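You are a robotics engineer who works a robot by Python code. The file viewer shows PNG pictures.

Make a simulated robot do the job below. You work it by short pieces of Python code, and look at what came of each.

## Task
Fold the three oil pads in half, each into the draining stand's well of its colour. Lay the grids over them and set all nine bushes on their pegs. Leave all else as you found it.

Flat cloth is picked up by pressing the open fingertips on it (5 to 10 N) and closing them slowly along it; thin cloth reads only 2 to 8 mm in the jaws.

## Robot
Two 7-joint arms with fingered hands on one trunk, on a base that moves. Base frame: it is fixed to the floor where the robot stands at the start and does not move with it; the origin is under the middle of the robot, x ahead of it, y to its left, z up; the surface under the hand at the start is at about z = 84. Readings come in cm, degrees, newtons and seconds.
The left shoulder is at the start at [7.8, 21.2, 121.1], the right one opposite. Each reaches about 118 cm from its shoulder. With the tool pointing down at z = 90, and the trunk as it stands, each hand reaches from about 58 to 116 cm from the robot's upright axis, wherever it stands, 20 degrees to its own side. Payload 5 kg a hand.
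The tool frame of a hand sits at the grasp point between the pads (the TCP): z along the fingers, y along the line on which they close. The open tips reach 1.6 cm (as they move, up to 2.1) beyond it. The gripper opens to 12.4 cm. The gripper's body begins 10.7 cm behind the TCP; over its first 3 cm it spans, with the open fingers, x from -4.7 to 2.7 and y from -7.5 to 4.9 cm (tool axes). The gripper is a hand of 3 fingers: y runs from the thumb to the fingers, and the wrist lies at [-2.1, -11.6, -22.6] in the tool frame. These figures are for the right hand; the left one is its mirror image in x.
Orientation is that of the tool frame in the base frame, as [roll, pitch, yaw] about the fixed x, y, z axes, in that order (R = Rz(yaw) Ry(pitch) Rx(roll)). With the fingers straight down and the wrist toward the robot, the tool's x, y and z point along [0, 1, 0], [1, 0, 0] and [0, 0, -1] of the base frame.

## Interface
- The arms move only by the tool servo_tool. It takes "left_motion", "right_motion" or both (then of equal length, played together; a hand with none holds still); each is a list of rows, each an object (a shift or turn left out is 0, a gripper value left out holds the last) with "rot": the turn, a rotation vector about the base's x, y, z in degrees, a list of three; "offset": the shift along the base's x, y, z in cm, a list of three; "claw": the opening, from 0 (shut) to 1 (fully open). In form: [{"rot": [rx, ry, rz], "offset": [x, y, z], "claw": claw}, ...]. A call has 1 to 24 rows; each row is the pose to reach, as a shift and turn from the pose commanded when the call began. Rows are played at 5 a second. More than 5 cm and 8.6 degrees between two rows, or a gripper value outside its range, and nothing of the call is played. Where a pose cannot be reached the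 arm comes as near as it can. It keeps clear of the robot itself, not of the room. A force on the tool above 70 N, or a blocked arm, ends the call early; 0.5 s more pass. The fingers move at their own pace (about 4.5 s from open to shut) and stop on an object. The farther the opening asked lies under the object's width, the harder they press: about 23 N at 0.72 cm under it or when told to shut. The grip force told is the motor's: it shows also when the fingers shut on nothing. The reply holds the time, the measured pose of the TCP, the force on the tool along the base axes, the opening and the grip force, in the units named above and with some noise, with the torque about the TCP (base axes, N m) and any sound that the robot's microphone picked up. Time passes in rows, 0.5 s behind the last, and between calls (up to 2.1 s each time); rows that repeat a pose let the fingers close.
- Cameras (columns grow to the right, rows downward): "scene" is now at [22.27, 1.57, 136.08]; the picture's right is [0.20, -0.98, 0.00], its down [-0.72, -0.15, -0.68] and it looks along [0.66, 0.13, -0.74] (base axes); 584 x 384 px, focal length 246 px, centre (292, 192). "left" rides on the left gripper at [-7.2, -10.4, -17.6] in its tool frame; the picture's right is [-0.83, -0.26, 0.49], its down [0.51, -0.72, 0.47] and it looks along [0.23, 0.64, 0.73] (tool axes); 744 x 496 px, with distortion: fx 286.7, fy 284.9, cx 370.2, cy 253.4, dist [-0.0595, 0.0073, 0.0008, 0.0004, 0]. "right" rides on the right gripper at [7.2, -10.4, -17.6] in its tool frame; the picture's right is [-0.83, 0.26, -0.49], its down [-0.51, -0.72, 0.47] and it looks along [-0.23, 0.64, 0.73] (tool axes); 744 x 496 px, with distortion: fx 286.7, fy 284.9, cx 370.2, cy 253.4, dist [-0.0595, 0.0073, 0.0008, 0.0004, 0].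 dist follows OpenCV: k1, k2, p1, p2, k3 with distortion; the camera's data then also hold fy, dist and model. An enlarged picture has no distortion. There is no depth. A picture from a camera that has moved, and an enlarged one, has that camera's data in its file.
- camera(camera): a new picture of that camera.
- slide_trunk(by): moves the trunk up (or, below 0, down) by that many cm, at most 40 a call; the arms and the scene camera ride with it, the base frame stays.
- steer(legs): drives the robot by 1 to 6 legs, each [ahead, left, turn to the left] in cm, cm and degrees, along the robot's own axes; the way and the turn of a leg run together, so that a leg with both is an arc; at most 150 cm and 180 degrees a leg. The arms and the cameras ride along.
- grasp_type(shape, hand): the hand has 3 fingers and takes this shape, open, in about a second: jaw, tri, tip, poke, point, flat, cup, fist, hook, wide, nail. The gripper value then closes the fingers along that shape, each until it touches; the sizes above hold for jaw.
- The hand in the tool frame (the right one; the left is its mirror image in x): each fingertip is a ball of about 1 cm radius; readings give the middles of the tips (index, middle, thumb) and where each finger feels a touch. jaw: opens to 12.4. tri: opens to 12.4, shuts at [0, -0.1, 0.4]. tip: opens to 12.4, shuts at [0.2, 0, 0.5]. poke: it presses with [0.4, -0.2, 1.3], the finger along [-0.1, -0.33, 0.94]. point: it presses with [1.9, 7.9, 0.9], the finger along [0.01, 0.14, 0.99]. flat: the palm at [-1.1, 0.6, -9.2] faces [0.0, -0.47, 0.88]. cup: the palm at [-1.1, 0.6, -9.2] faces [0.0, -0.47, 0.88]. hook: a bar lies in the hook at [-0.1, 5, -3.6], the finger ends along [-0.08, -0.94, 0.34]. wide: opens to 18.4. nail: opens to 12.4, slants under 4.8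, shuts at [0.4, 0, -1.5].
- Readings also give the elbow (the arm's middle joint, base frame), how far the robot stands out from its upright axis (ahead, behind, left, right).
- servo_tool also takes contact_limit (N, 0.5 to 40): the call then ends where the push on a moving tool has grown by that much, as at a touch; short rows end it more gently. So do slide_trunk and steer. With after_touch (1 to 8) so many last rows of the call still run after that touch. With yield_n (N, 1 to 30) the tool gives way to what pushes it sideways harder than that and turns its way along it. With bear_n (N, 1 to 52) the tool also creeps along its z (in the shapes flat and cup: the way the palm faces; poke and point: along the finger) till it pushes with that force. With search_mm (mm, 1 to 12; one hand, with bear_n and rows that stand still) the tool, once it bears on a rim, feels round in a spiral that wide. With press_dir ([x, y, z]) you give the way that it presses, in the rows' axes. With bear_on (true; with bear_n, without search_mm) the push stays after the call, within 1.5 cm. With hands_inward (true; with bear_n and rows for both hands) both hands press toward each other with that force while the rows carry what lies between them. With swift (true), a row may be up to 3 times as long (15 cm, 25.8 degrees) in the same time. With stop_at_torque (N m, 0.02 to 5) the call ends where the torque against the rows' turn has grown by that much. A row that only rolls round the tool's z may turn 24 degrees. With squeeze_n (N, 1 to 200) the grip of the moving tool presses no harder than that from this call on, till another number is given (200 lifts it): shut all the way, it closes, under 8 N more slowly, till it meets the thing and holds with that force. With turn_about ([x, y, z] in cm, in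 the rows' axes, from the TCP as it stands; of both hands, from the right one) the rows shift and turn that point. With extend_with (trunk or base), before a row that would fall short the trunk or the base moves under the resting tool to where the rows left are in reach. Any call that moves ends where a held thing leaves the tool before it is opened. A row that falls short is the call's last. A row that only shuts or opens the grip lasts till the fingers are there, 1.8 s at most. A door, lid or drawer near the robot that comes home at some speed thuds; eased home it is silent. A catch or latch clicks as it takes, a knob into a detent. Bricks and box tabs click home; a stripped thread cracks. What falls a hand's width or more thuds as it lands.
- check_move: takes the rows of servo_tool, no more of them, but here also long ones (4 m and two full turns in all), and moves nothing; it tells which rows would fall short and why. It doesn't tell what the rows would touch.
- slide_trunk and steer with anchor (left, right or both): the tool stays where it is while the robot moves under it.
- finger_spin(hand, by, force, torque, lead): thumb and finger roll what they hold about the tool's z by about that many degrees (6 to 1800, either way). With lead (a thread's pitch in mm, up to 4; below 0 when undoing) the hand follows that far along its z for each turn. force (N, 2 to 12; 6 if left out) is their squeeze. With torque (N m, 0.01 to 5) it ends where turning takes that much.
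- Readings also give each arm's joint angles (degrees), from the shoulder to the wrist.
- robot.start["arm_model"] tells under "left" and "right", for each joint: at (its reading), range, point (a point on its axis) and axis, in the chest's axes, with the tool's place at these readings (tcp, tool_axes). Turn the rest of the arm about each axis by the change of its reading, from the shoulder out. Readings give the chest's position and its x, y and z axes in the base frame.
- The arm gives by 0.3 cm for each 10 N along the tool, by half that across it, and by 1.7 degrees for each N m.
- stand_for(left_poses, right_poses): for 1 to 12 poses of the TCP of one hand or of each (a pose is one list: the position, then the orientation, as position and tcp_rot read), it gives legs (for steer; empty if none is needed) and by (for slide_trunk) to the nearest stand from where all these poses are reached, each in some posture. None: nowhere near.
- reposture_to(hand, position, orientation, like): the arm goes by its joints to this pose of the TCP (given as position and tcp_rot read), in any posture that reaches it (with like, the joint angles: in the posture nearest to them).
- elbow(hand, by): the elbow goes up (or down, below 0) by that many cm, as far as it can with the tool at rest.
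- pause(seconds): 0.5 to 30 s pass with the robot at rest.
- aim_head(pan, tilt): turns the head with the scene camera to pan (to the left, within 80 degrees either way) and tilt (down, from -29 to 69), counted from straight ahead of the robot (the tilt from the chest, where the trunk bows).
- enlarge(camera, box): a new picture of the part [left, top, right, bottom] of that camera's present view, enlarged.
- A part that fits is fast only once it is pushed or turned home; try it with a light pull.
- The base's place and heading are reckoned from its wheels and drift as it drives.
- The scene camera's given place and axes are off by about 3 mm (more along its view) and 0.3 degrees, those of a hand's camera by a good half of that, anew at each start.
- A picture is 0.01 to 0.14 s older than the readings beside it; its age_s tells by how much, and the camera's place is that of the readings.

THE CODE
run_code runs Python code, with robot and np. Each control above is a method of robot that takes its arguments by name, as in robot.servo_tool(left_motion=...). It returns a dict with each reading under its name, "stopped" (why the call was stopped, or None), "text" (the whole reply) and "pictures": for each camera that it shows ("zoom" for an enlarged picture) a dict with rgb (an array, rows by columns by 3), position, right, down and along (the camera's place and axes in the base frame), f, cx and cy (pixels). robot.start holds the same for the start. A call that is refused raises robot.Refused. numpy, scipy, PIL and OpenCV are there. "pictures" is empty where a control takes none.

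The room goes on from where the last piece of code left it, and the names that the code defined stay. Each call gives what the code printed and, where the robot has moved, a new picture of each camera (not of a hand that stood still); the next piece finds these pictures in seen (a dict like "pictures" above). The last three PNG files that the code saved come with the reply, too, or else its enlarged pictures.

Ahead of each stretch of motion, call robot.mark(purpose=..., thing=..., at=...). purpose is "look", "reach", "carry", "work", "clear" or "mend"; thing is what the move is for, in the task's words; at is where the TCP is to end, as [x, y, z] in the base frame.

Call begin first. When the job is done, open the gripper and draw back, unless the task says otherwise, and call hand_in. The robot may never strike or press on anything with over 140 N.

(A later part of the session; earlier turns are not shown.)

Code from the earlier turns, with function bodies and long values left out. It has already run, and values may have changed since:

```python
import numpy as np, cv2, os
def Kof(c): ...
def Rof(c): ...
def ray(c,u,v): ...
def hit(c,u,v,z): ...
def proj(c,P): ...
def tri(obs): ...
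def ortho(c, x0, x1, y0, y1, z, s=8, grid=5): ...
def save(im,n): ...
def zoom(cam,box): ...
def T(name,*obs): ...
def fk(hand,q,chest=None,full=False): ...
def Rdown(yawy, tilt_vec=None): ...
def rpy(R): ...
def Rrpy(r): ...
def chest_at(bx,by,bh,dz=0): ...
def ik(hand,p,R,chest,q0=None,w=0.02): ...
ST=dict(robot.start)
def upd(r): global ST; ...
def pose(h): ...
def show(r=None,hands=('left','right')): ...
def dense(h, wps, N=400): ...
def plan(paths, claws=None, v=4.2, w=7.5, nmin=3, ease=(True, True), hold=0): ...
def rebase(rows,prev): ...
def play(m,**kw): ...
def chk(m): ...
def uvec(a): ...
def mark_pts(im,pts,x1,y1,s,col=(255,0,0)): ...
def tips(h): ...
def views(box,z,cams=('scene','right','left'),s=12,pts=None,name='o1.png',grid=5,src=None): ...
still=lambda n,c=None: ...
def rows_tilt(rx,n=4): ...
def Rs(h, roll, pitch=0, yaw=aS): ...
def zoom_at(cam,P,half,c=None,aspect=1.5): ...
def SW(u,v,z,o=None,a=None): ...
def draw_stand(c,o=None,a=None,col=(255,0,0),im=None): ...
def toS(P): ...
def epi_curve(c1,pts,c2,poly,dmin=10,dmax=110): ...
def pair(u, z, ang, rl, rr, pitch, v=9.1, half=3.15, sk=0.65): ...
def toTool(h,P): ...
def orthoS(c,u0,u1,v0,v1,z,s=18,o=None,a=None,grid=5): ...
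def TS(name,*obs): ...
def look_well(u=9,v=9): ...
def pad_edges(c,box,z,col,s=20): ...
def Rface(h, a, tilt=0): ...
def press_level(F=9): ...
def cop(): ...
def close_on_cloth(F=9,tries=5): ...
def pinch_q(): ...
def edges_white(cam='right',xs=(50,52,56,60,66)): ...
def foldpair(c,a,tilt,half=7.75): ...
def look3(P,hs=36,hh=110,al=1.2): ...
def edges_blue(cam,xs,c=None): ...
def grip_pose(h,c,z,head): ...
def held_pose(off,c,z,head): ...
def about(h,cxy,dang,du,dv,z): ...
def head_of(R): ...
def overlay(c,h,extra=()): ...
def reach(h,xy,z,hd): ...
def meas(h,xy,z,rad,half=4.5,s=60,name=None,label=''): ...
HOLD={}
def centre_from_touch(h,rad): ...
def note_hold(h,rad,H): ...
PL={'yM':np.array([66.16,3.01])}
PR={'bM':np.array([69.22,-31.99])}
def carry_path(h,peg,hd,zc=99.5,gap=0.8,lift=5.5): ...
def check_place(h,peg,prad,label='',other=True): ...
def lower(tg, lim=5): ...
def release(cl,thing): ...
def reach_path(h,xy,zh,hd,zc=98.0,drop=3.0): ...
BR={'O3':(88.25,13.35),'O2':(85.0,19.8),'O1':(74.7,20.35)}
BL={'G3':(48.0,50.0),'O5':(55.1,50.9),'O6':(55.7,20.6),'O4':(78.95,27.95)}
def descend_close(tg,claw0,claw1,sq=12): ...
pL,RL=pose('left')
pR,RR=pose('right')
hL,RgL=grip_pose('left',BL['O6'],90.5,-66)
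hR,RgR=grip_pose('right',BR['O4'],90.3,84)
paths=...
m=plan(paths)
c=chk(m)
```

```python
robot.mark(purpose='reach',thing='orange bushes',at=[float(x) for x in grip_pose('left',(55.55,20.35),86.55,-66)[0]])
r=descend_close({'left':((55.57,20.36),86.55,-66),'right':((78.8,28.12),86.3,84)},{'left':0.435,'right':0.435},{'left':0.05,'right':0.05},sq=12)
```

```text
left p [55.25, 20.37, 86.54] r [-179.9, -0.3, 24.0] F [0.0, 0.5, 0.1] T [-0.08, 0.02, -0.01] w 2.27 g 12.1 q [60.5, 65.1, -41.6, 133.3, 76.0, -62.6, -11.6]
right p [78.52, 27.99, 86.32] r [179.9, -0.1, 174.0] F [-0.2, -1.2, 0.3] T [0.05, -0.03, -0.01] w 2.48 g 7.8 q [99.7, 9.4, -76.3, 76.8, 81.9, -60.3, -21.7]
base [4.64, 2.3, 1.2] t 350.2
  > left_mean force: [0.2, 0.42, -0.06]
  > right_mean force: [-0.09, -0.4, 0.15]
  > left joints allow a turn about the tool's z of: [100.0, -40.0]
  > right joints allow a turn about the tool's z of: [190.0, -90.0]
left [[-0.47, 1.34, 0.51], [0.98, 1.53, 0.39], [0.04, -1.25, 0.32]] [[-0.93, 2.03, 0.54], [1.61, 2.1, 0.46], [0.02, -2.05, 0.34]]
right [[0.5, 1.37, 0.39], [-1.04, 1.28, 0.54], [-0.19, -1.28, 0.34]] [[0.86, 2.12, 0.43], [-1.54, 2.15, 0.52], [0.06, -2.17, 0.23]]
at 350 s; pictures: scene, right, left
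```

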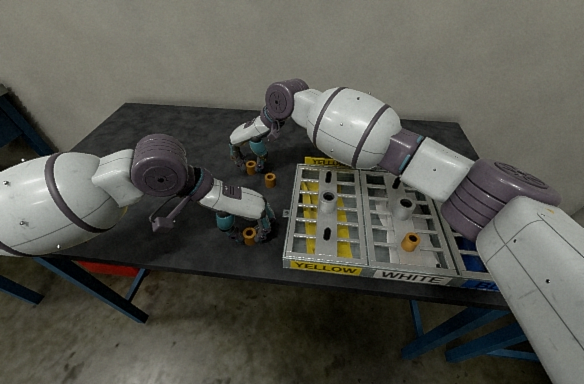

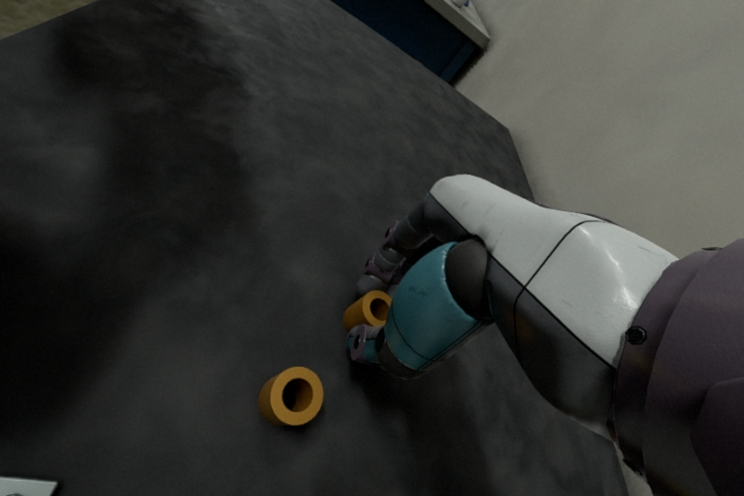

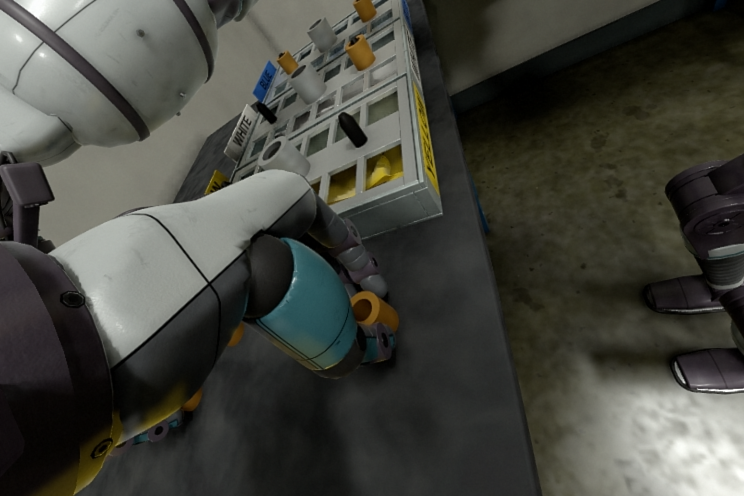

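```python
note_hold('left',1.5,3.2); note_hold('right',1.5,3.2)
HOLD['left']['off'][0]=0.5*(HOLD['left']['off'][0]+0.3); HOLD['right']['off'][0]=-0.17
PL['yN']=np.array([57.25,2.38]); PR['wF']=np.array([76.35,-13.3])
paths={'left':carry_path('left',PL['yN'],-66,zc=97.4,lift=6.0,gap=0.6),'right':carry_path('right',PR['wF'],84,zc=97.8,lift=6.0,gap=0.5)}
m=plan(paths,v=4.2); c=chk(m)
if 'every row' in c['text']:
    robot.mark(purpose='carry',thing='orange bushes',at=[float(x) for x in paths['left'][-1][0]])
    r=play(m); show(r); print(ST['left_touch'],ST['right_touch'])
    save(check_place('left',PL['yN'],0.78,'yN'),'a.png'); save(check_place('right',PR['wF'],0.78,'wF'),'b.png')
```

```text
left {'off': array([0.35, 0.28, 0.  ]), 'dz': 2.490000000000009, 'rad': 1.5, 'H': 3.2}
right {'off': array([-0.15,  0.23,  0.  ]), 'dz': 2.269999999999996, 'rad': 1.5, 'H': 3.2}
15 rows: every row is in reach
left fingertips at the last pose, as now bent (base frame): [[56.8, 0.3, 95.3], [59.2, 1.3, 95.3], [56.0, 4.5, 95.5]]
right fingertips at the last pose, as now bent (base frame): [[75.5, -11.4, 95.0], [77.9, -11.6, 94.9], [76.0, -15.7, 95.1]]
left p [56.82, 2.47, 95.85] r [-179.7, 0.0, 23.9] F [0.3, 0.5, -1.2] T [-0.07, 0.06, -0.03] w 2.2 g 11.9 q [80.4, 38.7, -50.6, 132.9, 67.3, -82.3, 11.4]
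right p [76.17, -13.59, 95.43] r [-179.9, 0.3, 174.0] F [-0.5, -0.5, -1.0] T [0.06, -0.07, -0.04] w 2.2 g 12.2 q [98.0, 51.5, -64.6, 99.8, 101.4, -71.4, -40.5]
base [4.64, 2.3, 1.2] t 353.8
  > left joints allow a turn about the tool's z of: [200.0, -130.0]
  > right joints allow a turn about the tool's z of: [190.0, -140.0]
[[-0.54, 1.39, 0.49], [1.11, 1.4, 0.44], [0.14, -1.32, 0.33]] [[0.53, 1.46, 0.54], [-1.16, 1.4, 0.39], [-0.08, -1.2, 0.33]]
at 354 s; pictures: scene, right, left, a.png, b.png
```

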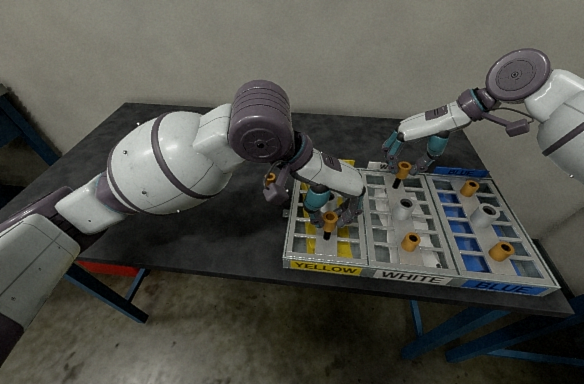

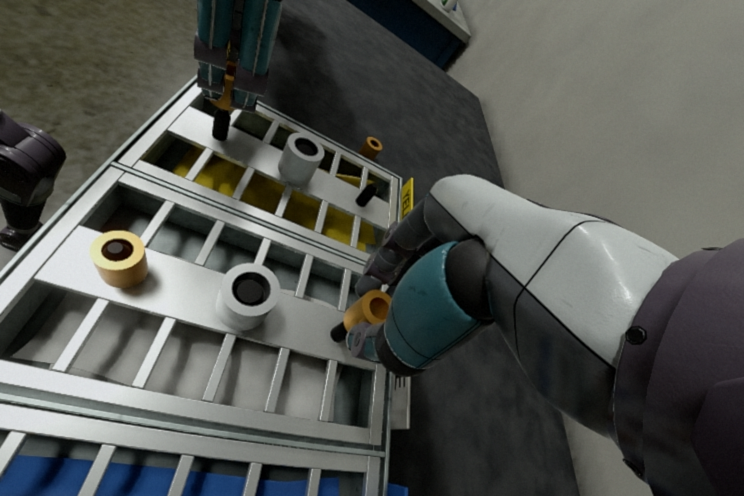

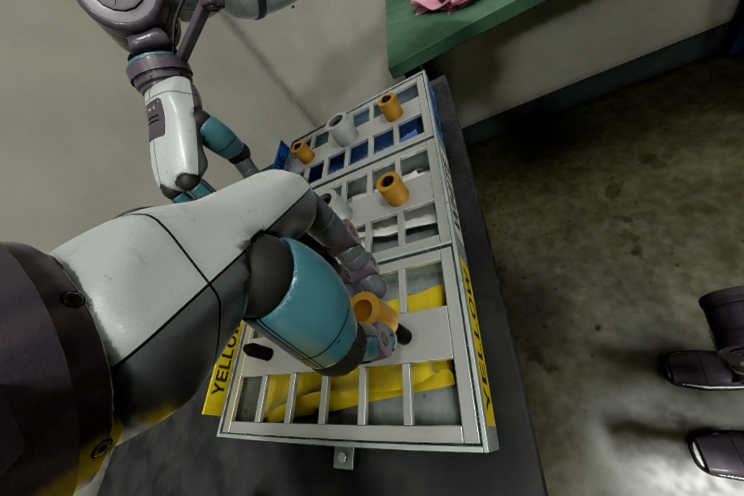

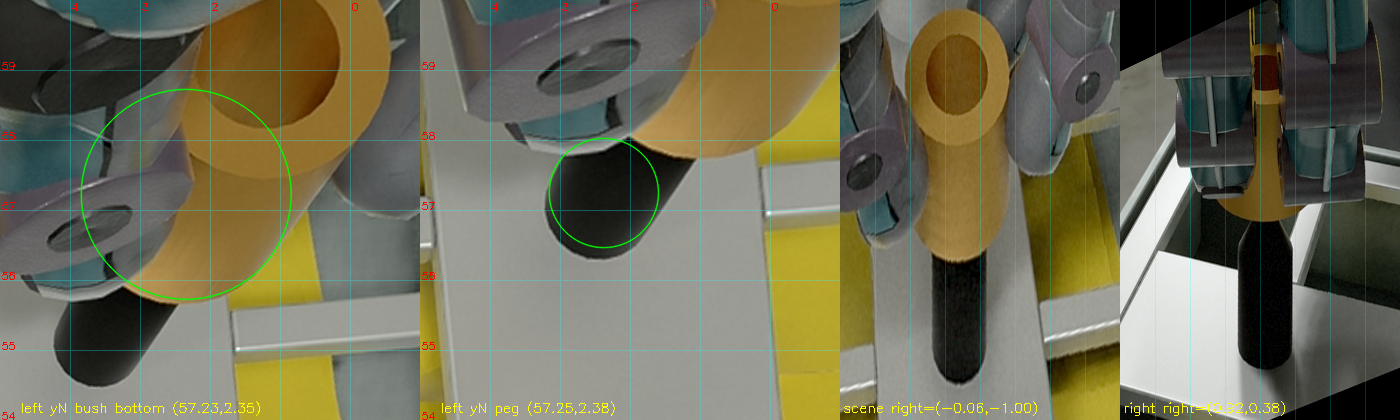

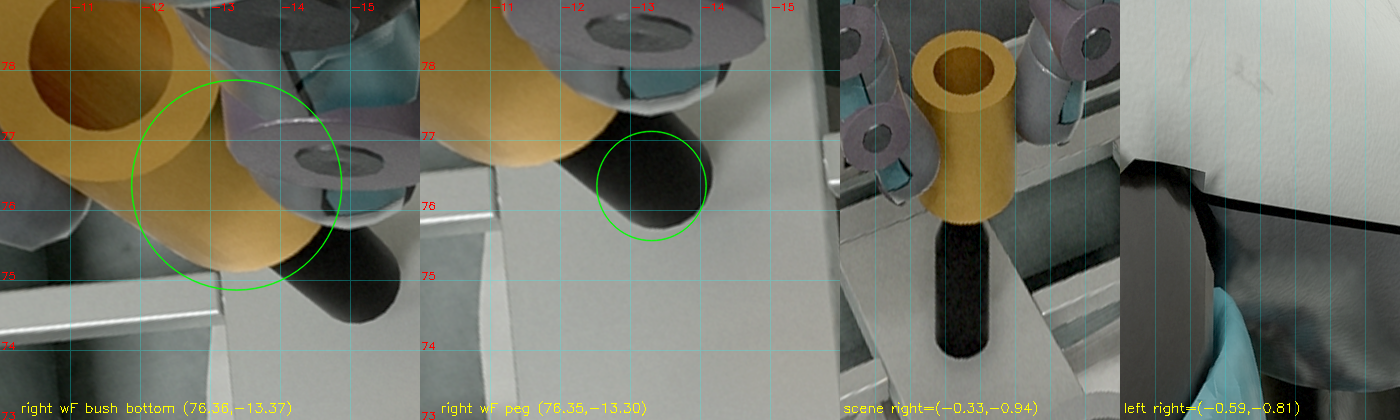

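```python
r=lower({'left':(-0.04,0.02),'right':(-0.05,0.0)})
```

```text
left seat expected 91.42
right seat expected 91.2
left p [56.85, 2.48, 91.14] r [-179.8, 0.0, 23.9] F [0.1, 0.1, 0.2] T [0.01, -0.01, 0.01] w 2.27 g 11.9 q [76.0, 39.7, -52.6, 132.1, 62.9, -78.7, 8.9]
right p [76.19, -13.55, 90.97] r [-179.9, 0.3, 174.0] F [-0.1, 0.2, -0.2] T [0.01, -0.05, -0.01] w 2.13 g 12.0 q [94.4, 51.2, -65.0, 99.2, 99.5, -68.8, -42.5]
base [4.64, 2.3, 1.2] t 356.6
  > left joints allow a turn about the tool's z of: [200.0, -130.0]
  > right joints allow a turn about the tool's z of: [190.0, -140.0]
at 357 s; pictures: scene, right, left
```

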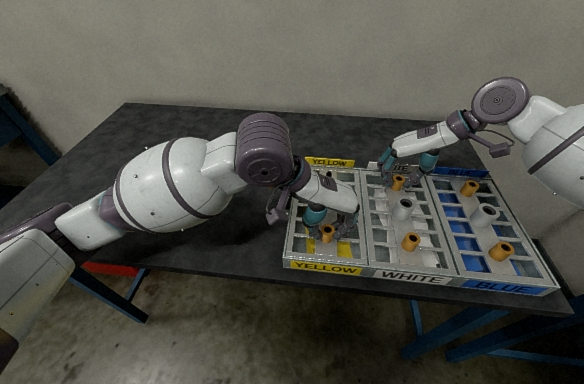

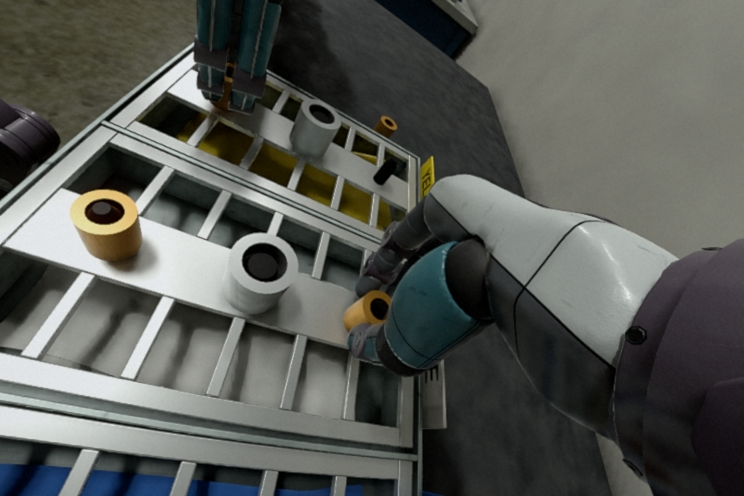

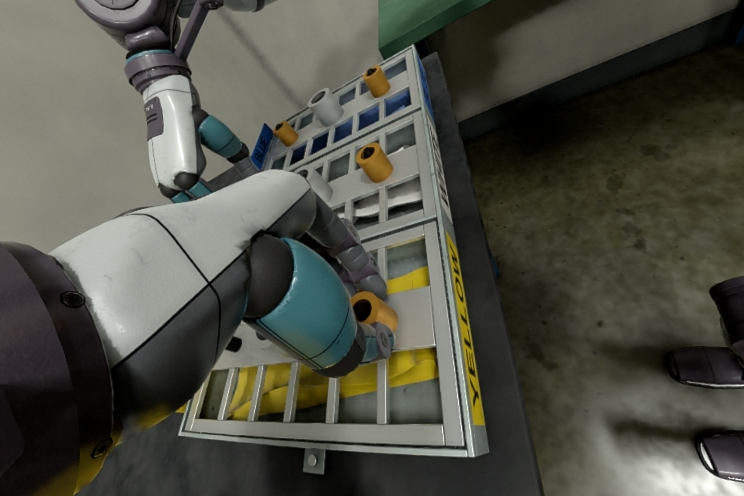

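```python
BL['O1']=(74.9,20.85)
release({'left':0.435,'right':0.435},'orange bushes')
pL,RL=pose('left'); pR,RR=pose('right')
pathL=reach_path('left',BL['O1'],90.5,-54,zc=97.3,drop=2.0)
pathR=[(pR+[0,0,3.8],RR),(pR+[-0.3,-1.5,7.5],RR),(np.array([74.5,-21,104.]),Rdown(81)),(np.array([73.2,-27,107.]),Rdown(78)),(np.array([73.,-28,107.5]),Rdown(78))]
m=plan({'left':pathL,'right':pathR}); c=chk(m)
if 'every row' in c['text']:
    robot.mark(purpose='reach',thing='last orange bush',at=[float(x) for x in pathL[-1][0]])
    r=play(m); show(r)
    save(meas('left',BL['O1'],87.25,(1.5,0.9),label='O1 top',s=60),'a.png')
```

```text
left p [56.81, 2.5, 91.06] r [-179.8, 0.0, 23.9] F [0.1, -0.2, 0.0] T [0.0, 0.03, -0.01] w 5.25 g 0.1 q [75.9, 39.8, -52.6, 132.1, 62.8, -78.7, 8.9]
right p [76.18, -13.55, 90.87] r [-179.8, 0.3, 174.0] F [-0.5, -0.2, 0.1] T [0.02, -0.08, -0.03] w 5.21 g 0.1 q [94.4, 51.2, -65.1, 99.2, 99.4, -68.8, -42.5]
base [4.64, 2.3, 1.2] t 358.2
  > left_mean force: [0.06, -0.13, 0.31]
  > right_mean force: [-0.47, -0.23, 0.06]
  > left joints allow a turn about the tool's z of: [200.0, -130.0]
  > right joints allow a turn about the tool's z of: [190.0, -140.0]
11 rows: every row is in reach
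left fingertips at the last pose, as now bent (base frame): [[76.0, 17.4, 90.0], [77.9, 18.9, 90.0], [72.4, 24.0, 90.1]]
right fingertips at the last pose, as now bent (base frame): [[72.8, -24.2, 107.0], [75.3, -24.8, 107.0], [72.2, -31.7, 107.1]]
left p [74.54, 20.89, 90.56] r [-179.9, 0.0, 35.9] F [-0.2, 0.2, -0.1] T [-0.05, -0.04, 0.02] w 5.25 g 0.1 q [75.9, 49.6, -43.3, 109.7, 73.9, -71.8, -9.8]
right p [72.94, -27.95, 107.52] r [179.9, -0.2, 168.2] F [-0.3, -0.3, 0.0] T [0.04, -0.04, -0.02] w 5.21 g 0.1 q [102.4, 64.7, -57.4, 100.6, 111.2, -80.8, -41.8]
base [4.64, 2.3, 1.2] t 360.9
  > left joints allow a turn about the tool's z of: [170.0, -160.0]
  > right joints allow a turn about the tool's z of: [200.0, -140.0]
at 361 s; pictures: scene, right, left, a.png
```

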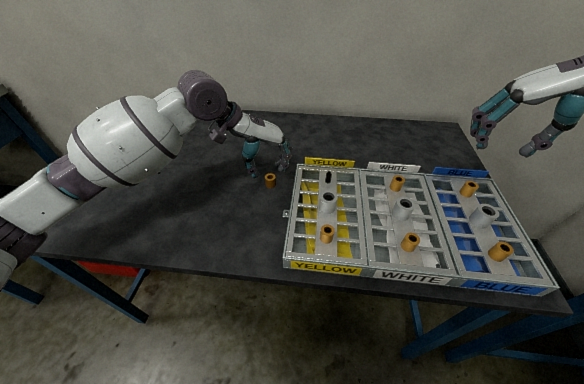

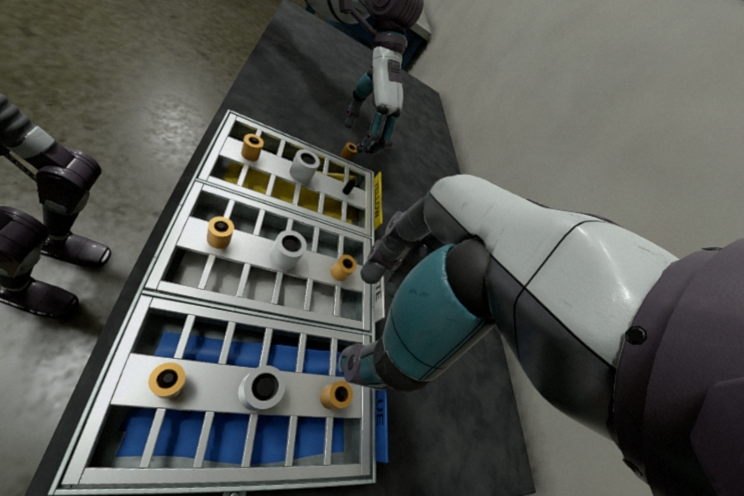

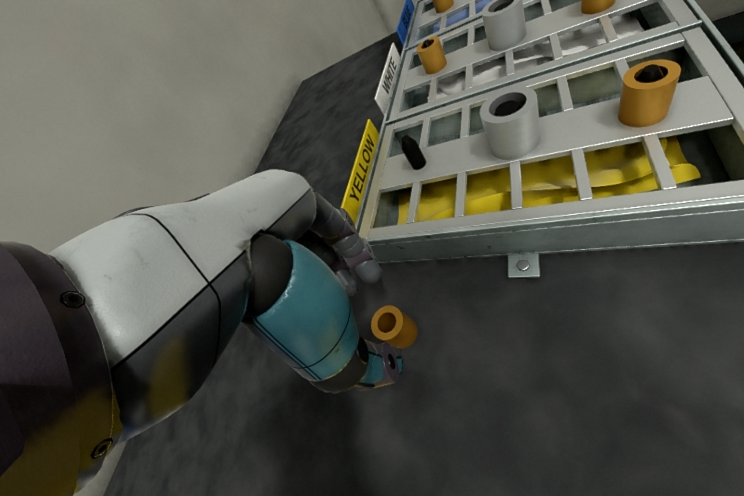

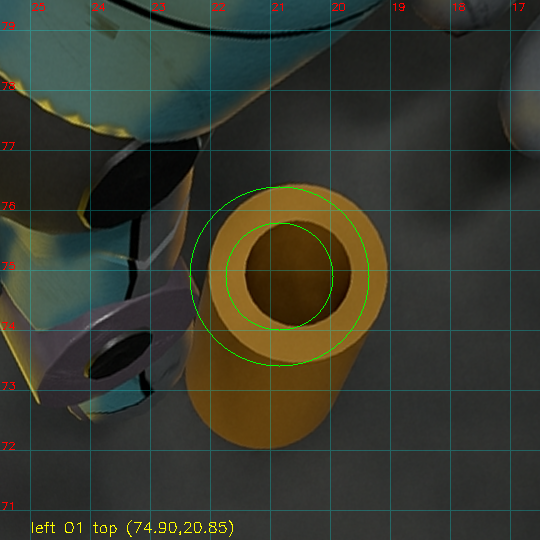

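```python
robot.mark(purpose='reach',thing='last orange bush',at=[float(x) for x in grip_pose('left',(74.98,20.56),86.55,-54)[0]])
r=descend_close({'left':((74.98,20.56),86.55,-54)},{'left':0.435},{'left':0.05},sq=12)
if not r['stopped'] and all(t is not None for t in ST['left_touch']) and ST['left_width']>1.8:
    note_hold('left',1.5,3.2); HOLD['left']['off'][0]=0.5*(HOLD['left']['off'][0]+0.3)
    PL['yF']=np.array([75.03,4.06])
    paths={'left':carry_path('left',PL['yF'],-72,zc=97.2,lift=6.0,gap=0.6)}
    m=plan(paths,v=3.6); c=chk(m)
    if 'every row' in c['text']:
        robot.mark(purpose='carry',thing='last orange bush',at=[float(x) for x in paths['left'][-1][0]])
        r=play(m); show(r,('left',)); print(ST['left_touch'])
        save(check_place('left',PL['yF'],0.78,'yF'),'a.png')
```

```text
left p [74.74, 20.53, 86.56] r [-179.9, 0.0, 35.9] F [-0.2, -0.2, 0.0] T [-0.05, -0.01, -0.01] w 2.2 g 7.9 q [73.1, 48.9, -44.3, 108.4, 71.7, -68.9, -11.2]
base [4.64, 2.3, 1.2] t 365.8
  > left_mean force: [0.13, 0.14, -0.19]
  > right_mean force: [-0.26, -0.09, -0.02]
  > left joints allow a turn about the tool's z of: [170.0, -160.0]
left [[-0.54, 1.36, 0.49], [1.1, 1.3, 0.5], [0.18, -1.4, 0.27]] [[-0.78, 1.89, 0.57], [1.6, 1.98, 0.47], [0.06, -2.19, 0.36]]
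left {'off': array([0.13, 0.21, 0.  ]), 'dz': 2.510000000000005, 'rad': 1.5, 'H': 3.2}
10 rows: every row is in reach
left fingertips at the last pose, as now bent (base frame): [[74.6, 2.1, 95.3], [76.9, 2.8, 95.3], [74.1, 6.3, 95.4]]
left p [74.83, 4.12, 95.76] r [179.7, 0.0, 18.4] F [0.6, 0.0, -0.9] T [0.02, 0.1, -0.05] w 2.2 g 12.4 q [86.7, 32.9, -50.0, 104.8, 76.5, -78.9, -14.3]
base [4.64, 2.3, 1.2] t 368.3
  > left joints allow a turn about the tool's z of: [160.0, -170.0]
[[-0.58, 1.29, 0.5], [1.08, 1.32, 0.36], [0.06, -1.38, 0.37]]
at 368 s; pictures: scene, left, a.png
```

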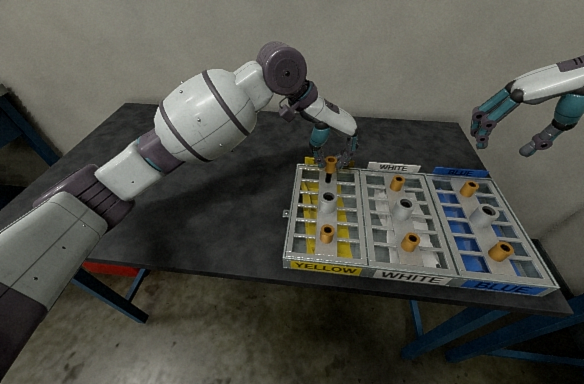

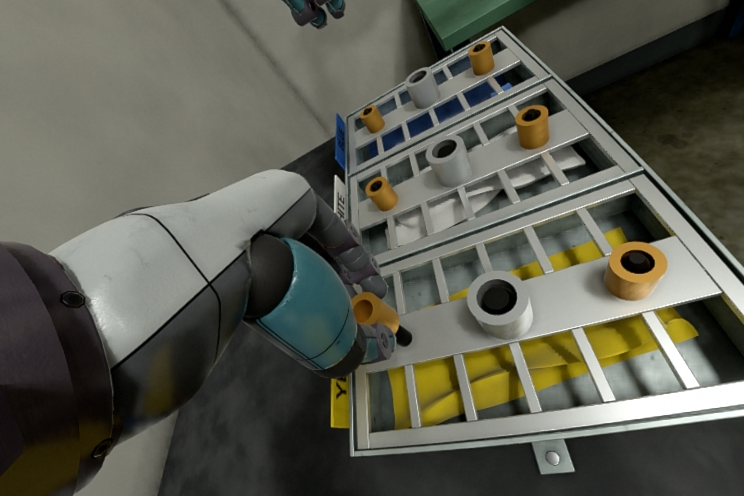

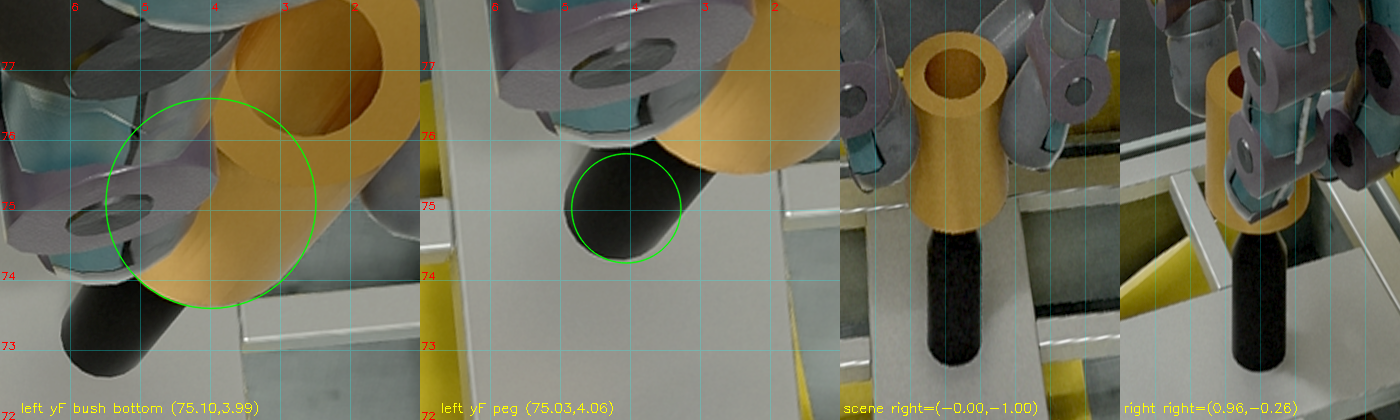

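```python
r=lower({'left':(0.0,0.08)})
zs=84.05+HOLD['left']['dz']+4.88
if ST['left_position'][2]<zs+0.1:
    release({'left':0.435},'last orange bush')
    pL,RL=pose('left')
    pathL=[(pL+[0,0,3.8],RL),(pL+[-0.5,2.0,8.0],RL),(np.array([71.5,17,105.]),Rdown(-68)),(np.array([69.,28,107.5]),Rdown(-66))]
    m=plan({'left':pathL},claws={'left':(0.435,1.0,0.35,1.0)})
    n=len(m['left_motion']); m['right_motion']=[{'claw':float(c)} for c in np.linspace(0.5,1.0,n)]
    c=chk(m)
    if 'every row' in c['text']:
        robot.mark(purpose='clear',thing='bushes and grids',at=[69.,28.,107.5])
        r=play(m); show(r)
```

```text
left seat expected 91.44
left p [74.8, 4.2, 91.17] r [179.6, 0.0, 18.4] F [0.3, -0.2, -0.1] T [-0.02, 0.05, -0.04] w 2.2 g 12.3 q [83.2, 33.3, -50.9, 104.2, 74.3, -75.9, -16.5]
base [4.64, 2.3, 1.2] t 371.0
  > left joints allow a turn about the tool's z of: [170.0, -170.0]
left p [74.81, 4.19, 91.11] r [179.6, 0.0, 18.4] F [0.0, 0.1, 0.0] T [-0.03, 0.0, -0.01] w 5.25 g 0.1 q [83.1, 33.3, -50.9, 104.2, 74.3, -75.9, -16.5]
base [4.64, 2.3, 1.2] t 372.6
  > left_mean force: [0.2, -0.08, 0.03]
  > right_mean force: [-0.21, -0.33, -0.16]
  > left joints allow a turn about the tool's z of: [170.0, -170.0]
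11 rows: every row is in reach
left fingertips at the last pose, as now bent (base frame): [[69.6, 24.4, 107.0], [71.8, 25.3, 107.0], [67.4, 31.5, 107.1]]
right fingertips at the last pose, as now bent (base frame): [[72.8, -24.2, 107.0], [75.3, -24.8, 107.0], [72.2, -31.7, 107.1]]
left p [69.01, 28.02, 107.53] r [-179.9, 0.2, 23.8] F [0.3, -0.3, -0.6] T [-0.01, 0.04, -0.03] w 10.11 g 0.0 q [85.1, 56.8, -33.7, 111.9, 95.6, -86.3, -19.9]
right p [72.96, -27.95, 107.5] r [179.9, -0.2, 168.2] F [-0.4, -0.2, 0.0] T [0.03, -0.06, -0.04] w 11.3 g 0.0 q [102.6, 64.7, -57.3, 100.6, 111.2, -80.9, -41.7]
base [4.64, 2.3, 1.2] t 375.3
  > left joints allow a turn about the tool's z of: [160.0, -180.0]
  > right joints allow a turn about the tool's z of: [200.0, -140.0]
at 375 s; pictures: scene, right, left
```

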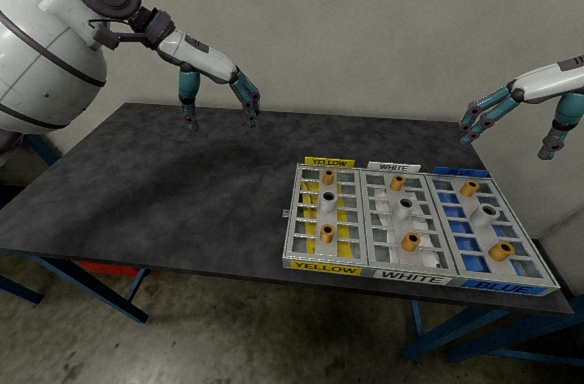

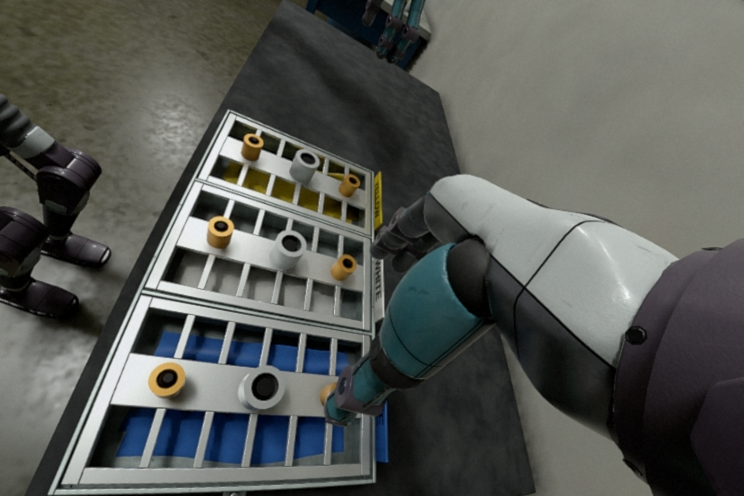

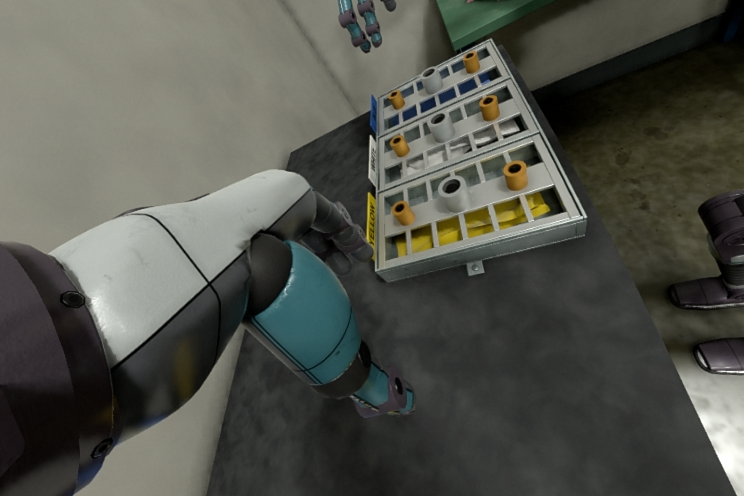

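```python
a=zoom('scene',[275,145,425,285])['rgb']; b=zoom('scene',[415,155,565,295])['rgb']
h_=min(a.shape[0],b.shape[0])
save(cv2.resize(np.hstack([a[:h_],b[:h_]]),None,fx=1.5,fy=1.5,interpolation=cv2.INTER_CUBIC),'a.png')
c1=zoom('left',[350,30,610,290])['rgb']; save(cv2.resize(c1,None,fx=1.5,fy=1.5,interpolation=cv2.INTER_CUBIC),'b.png')
c2=zoom('right',[40,100,420,496])['rgb']; save(cv2.resize(c2,None,fx=1.5,fy=1.5,interpolation=cv2.INTER_CUBIC),'c.png')
```

```text
at 379 s; pictures: a.png, b.png, c.png
```

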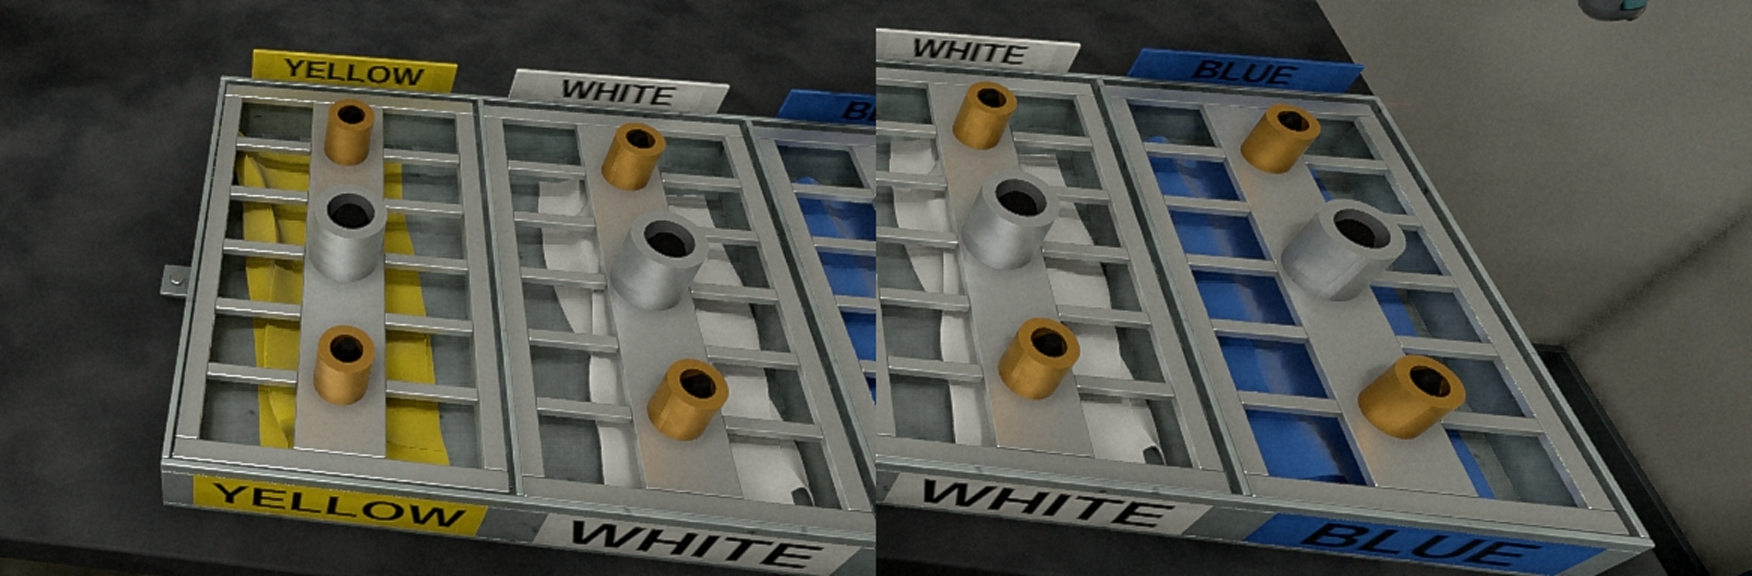

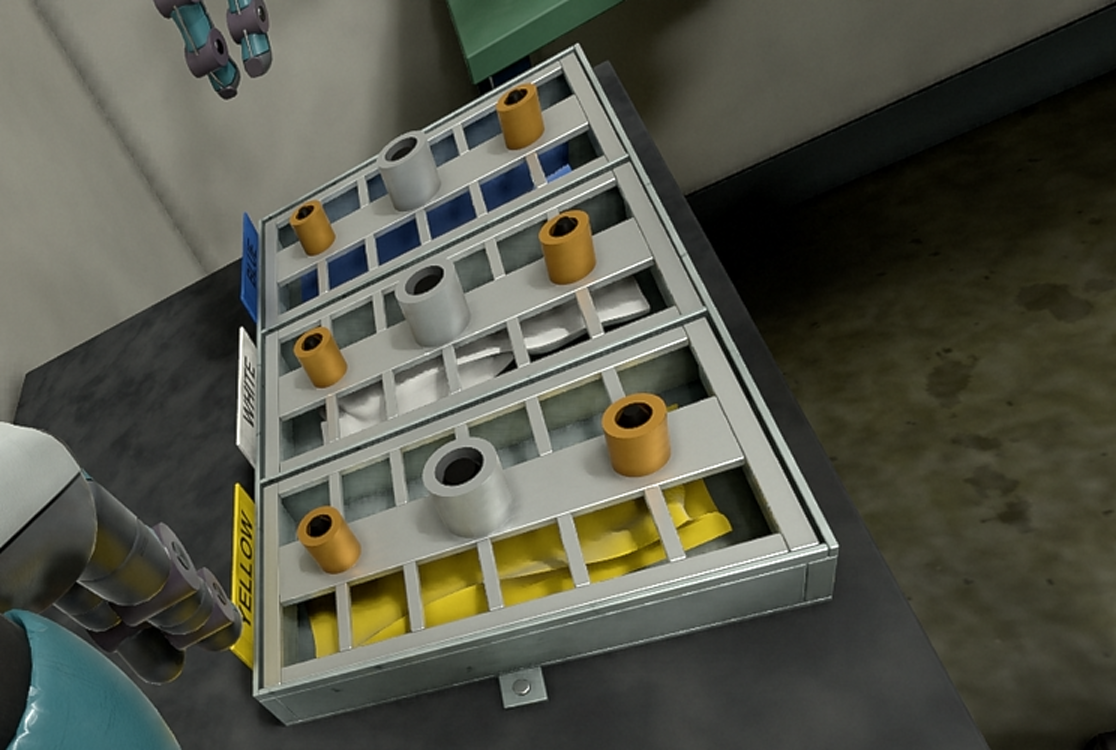

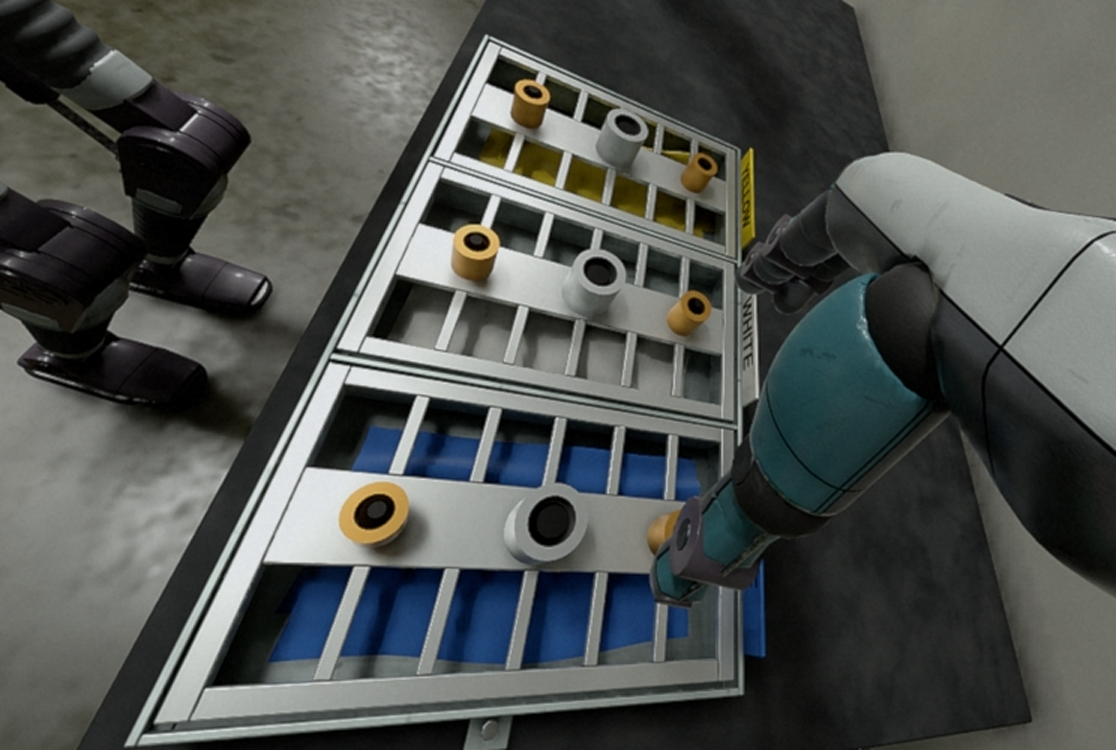

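Request:
hand_in()

```text
Handed in.
```

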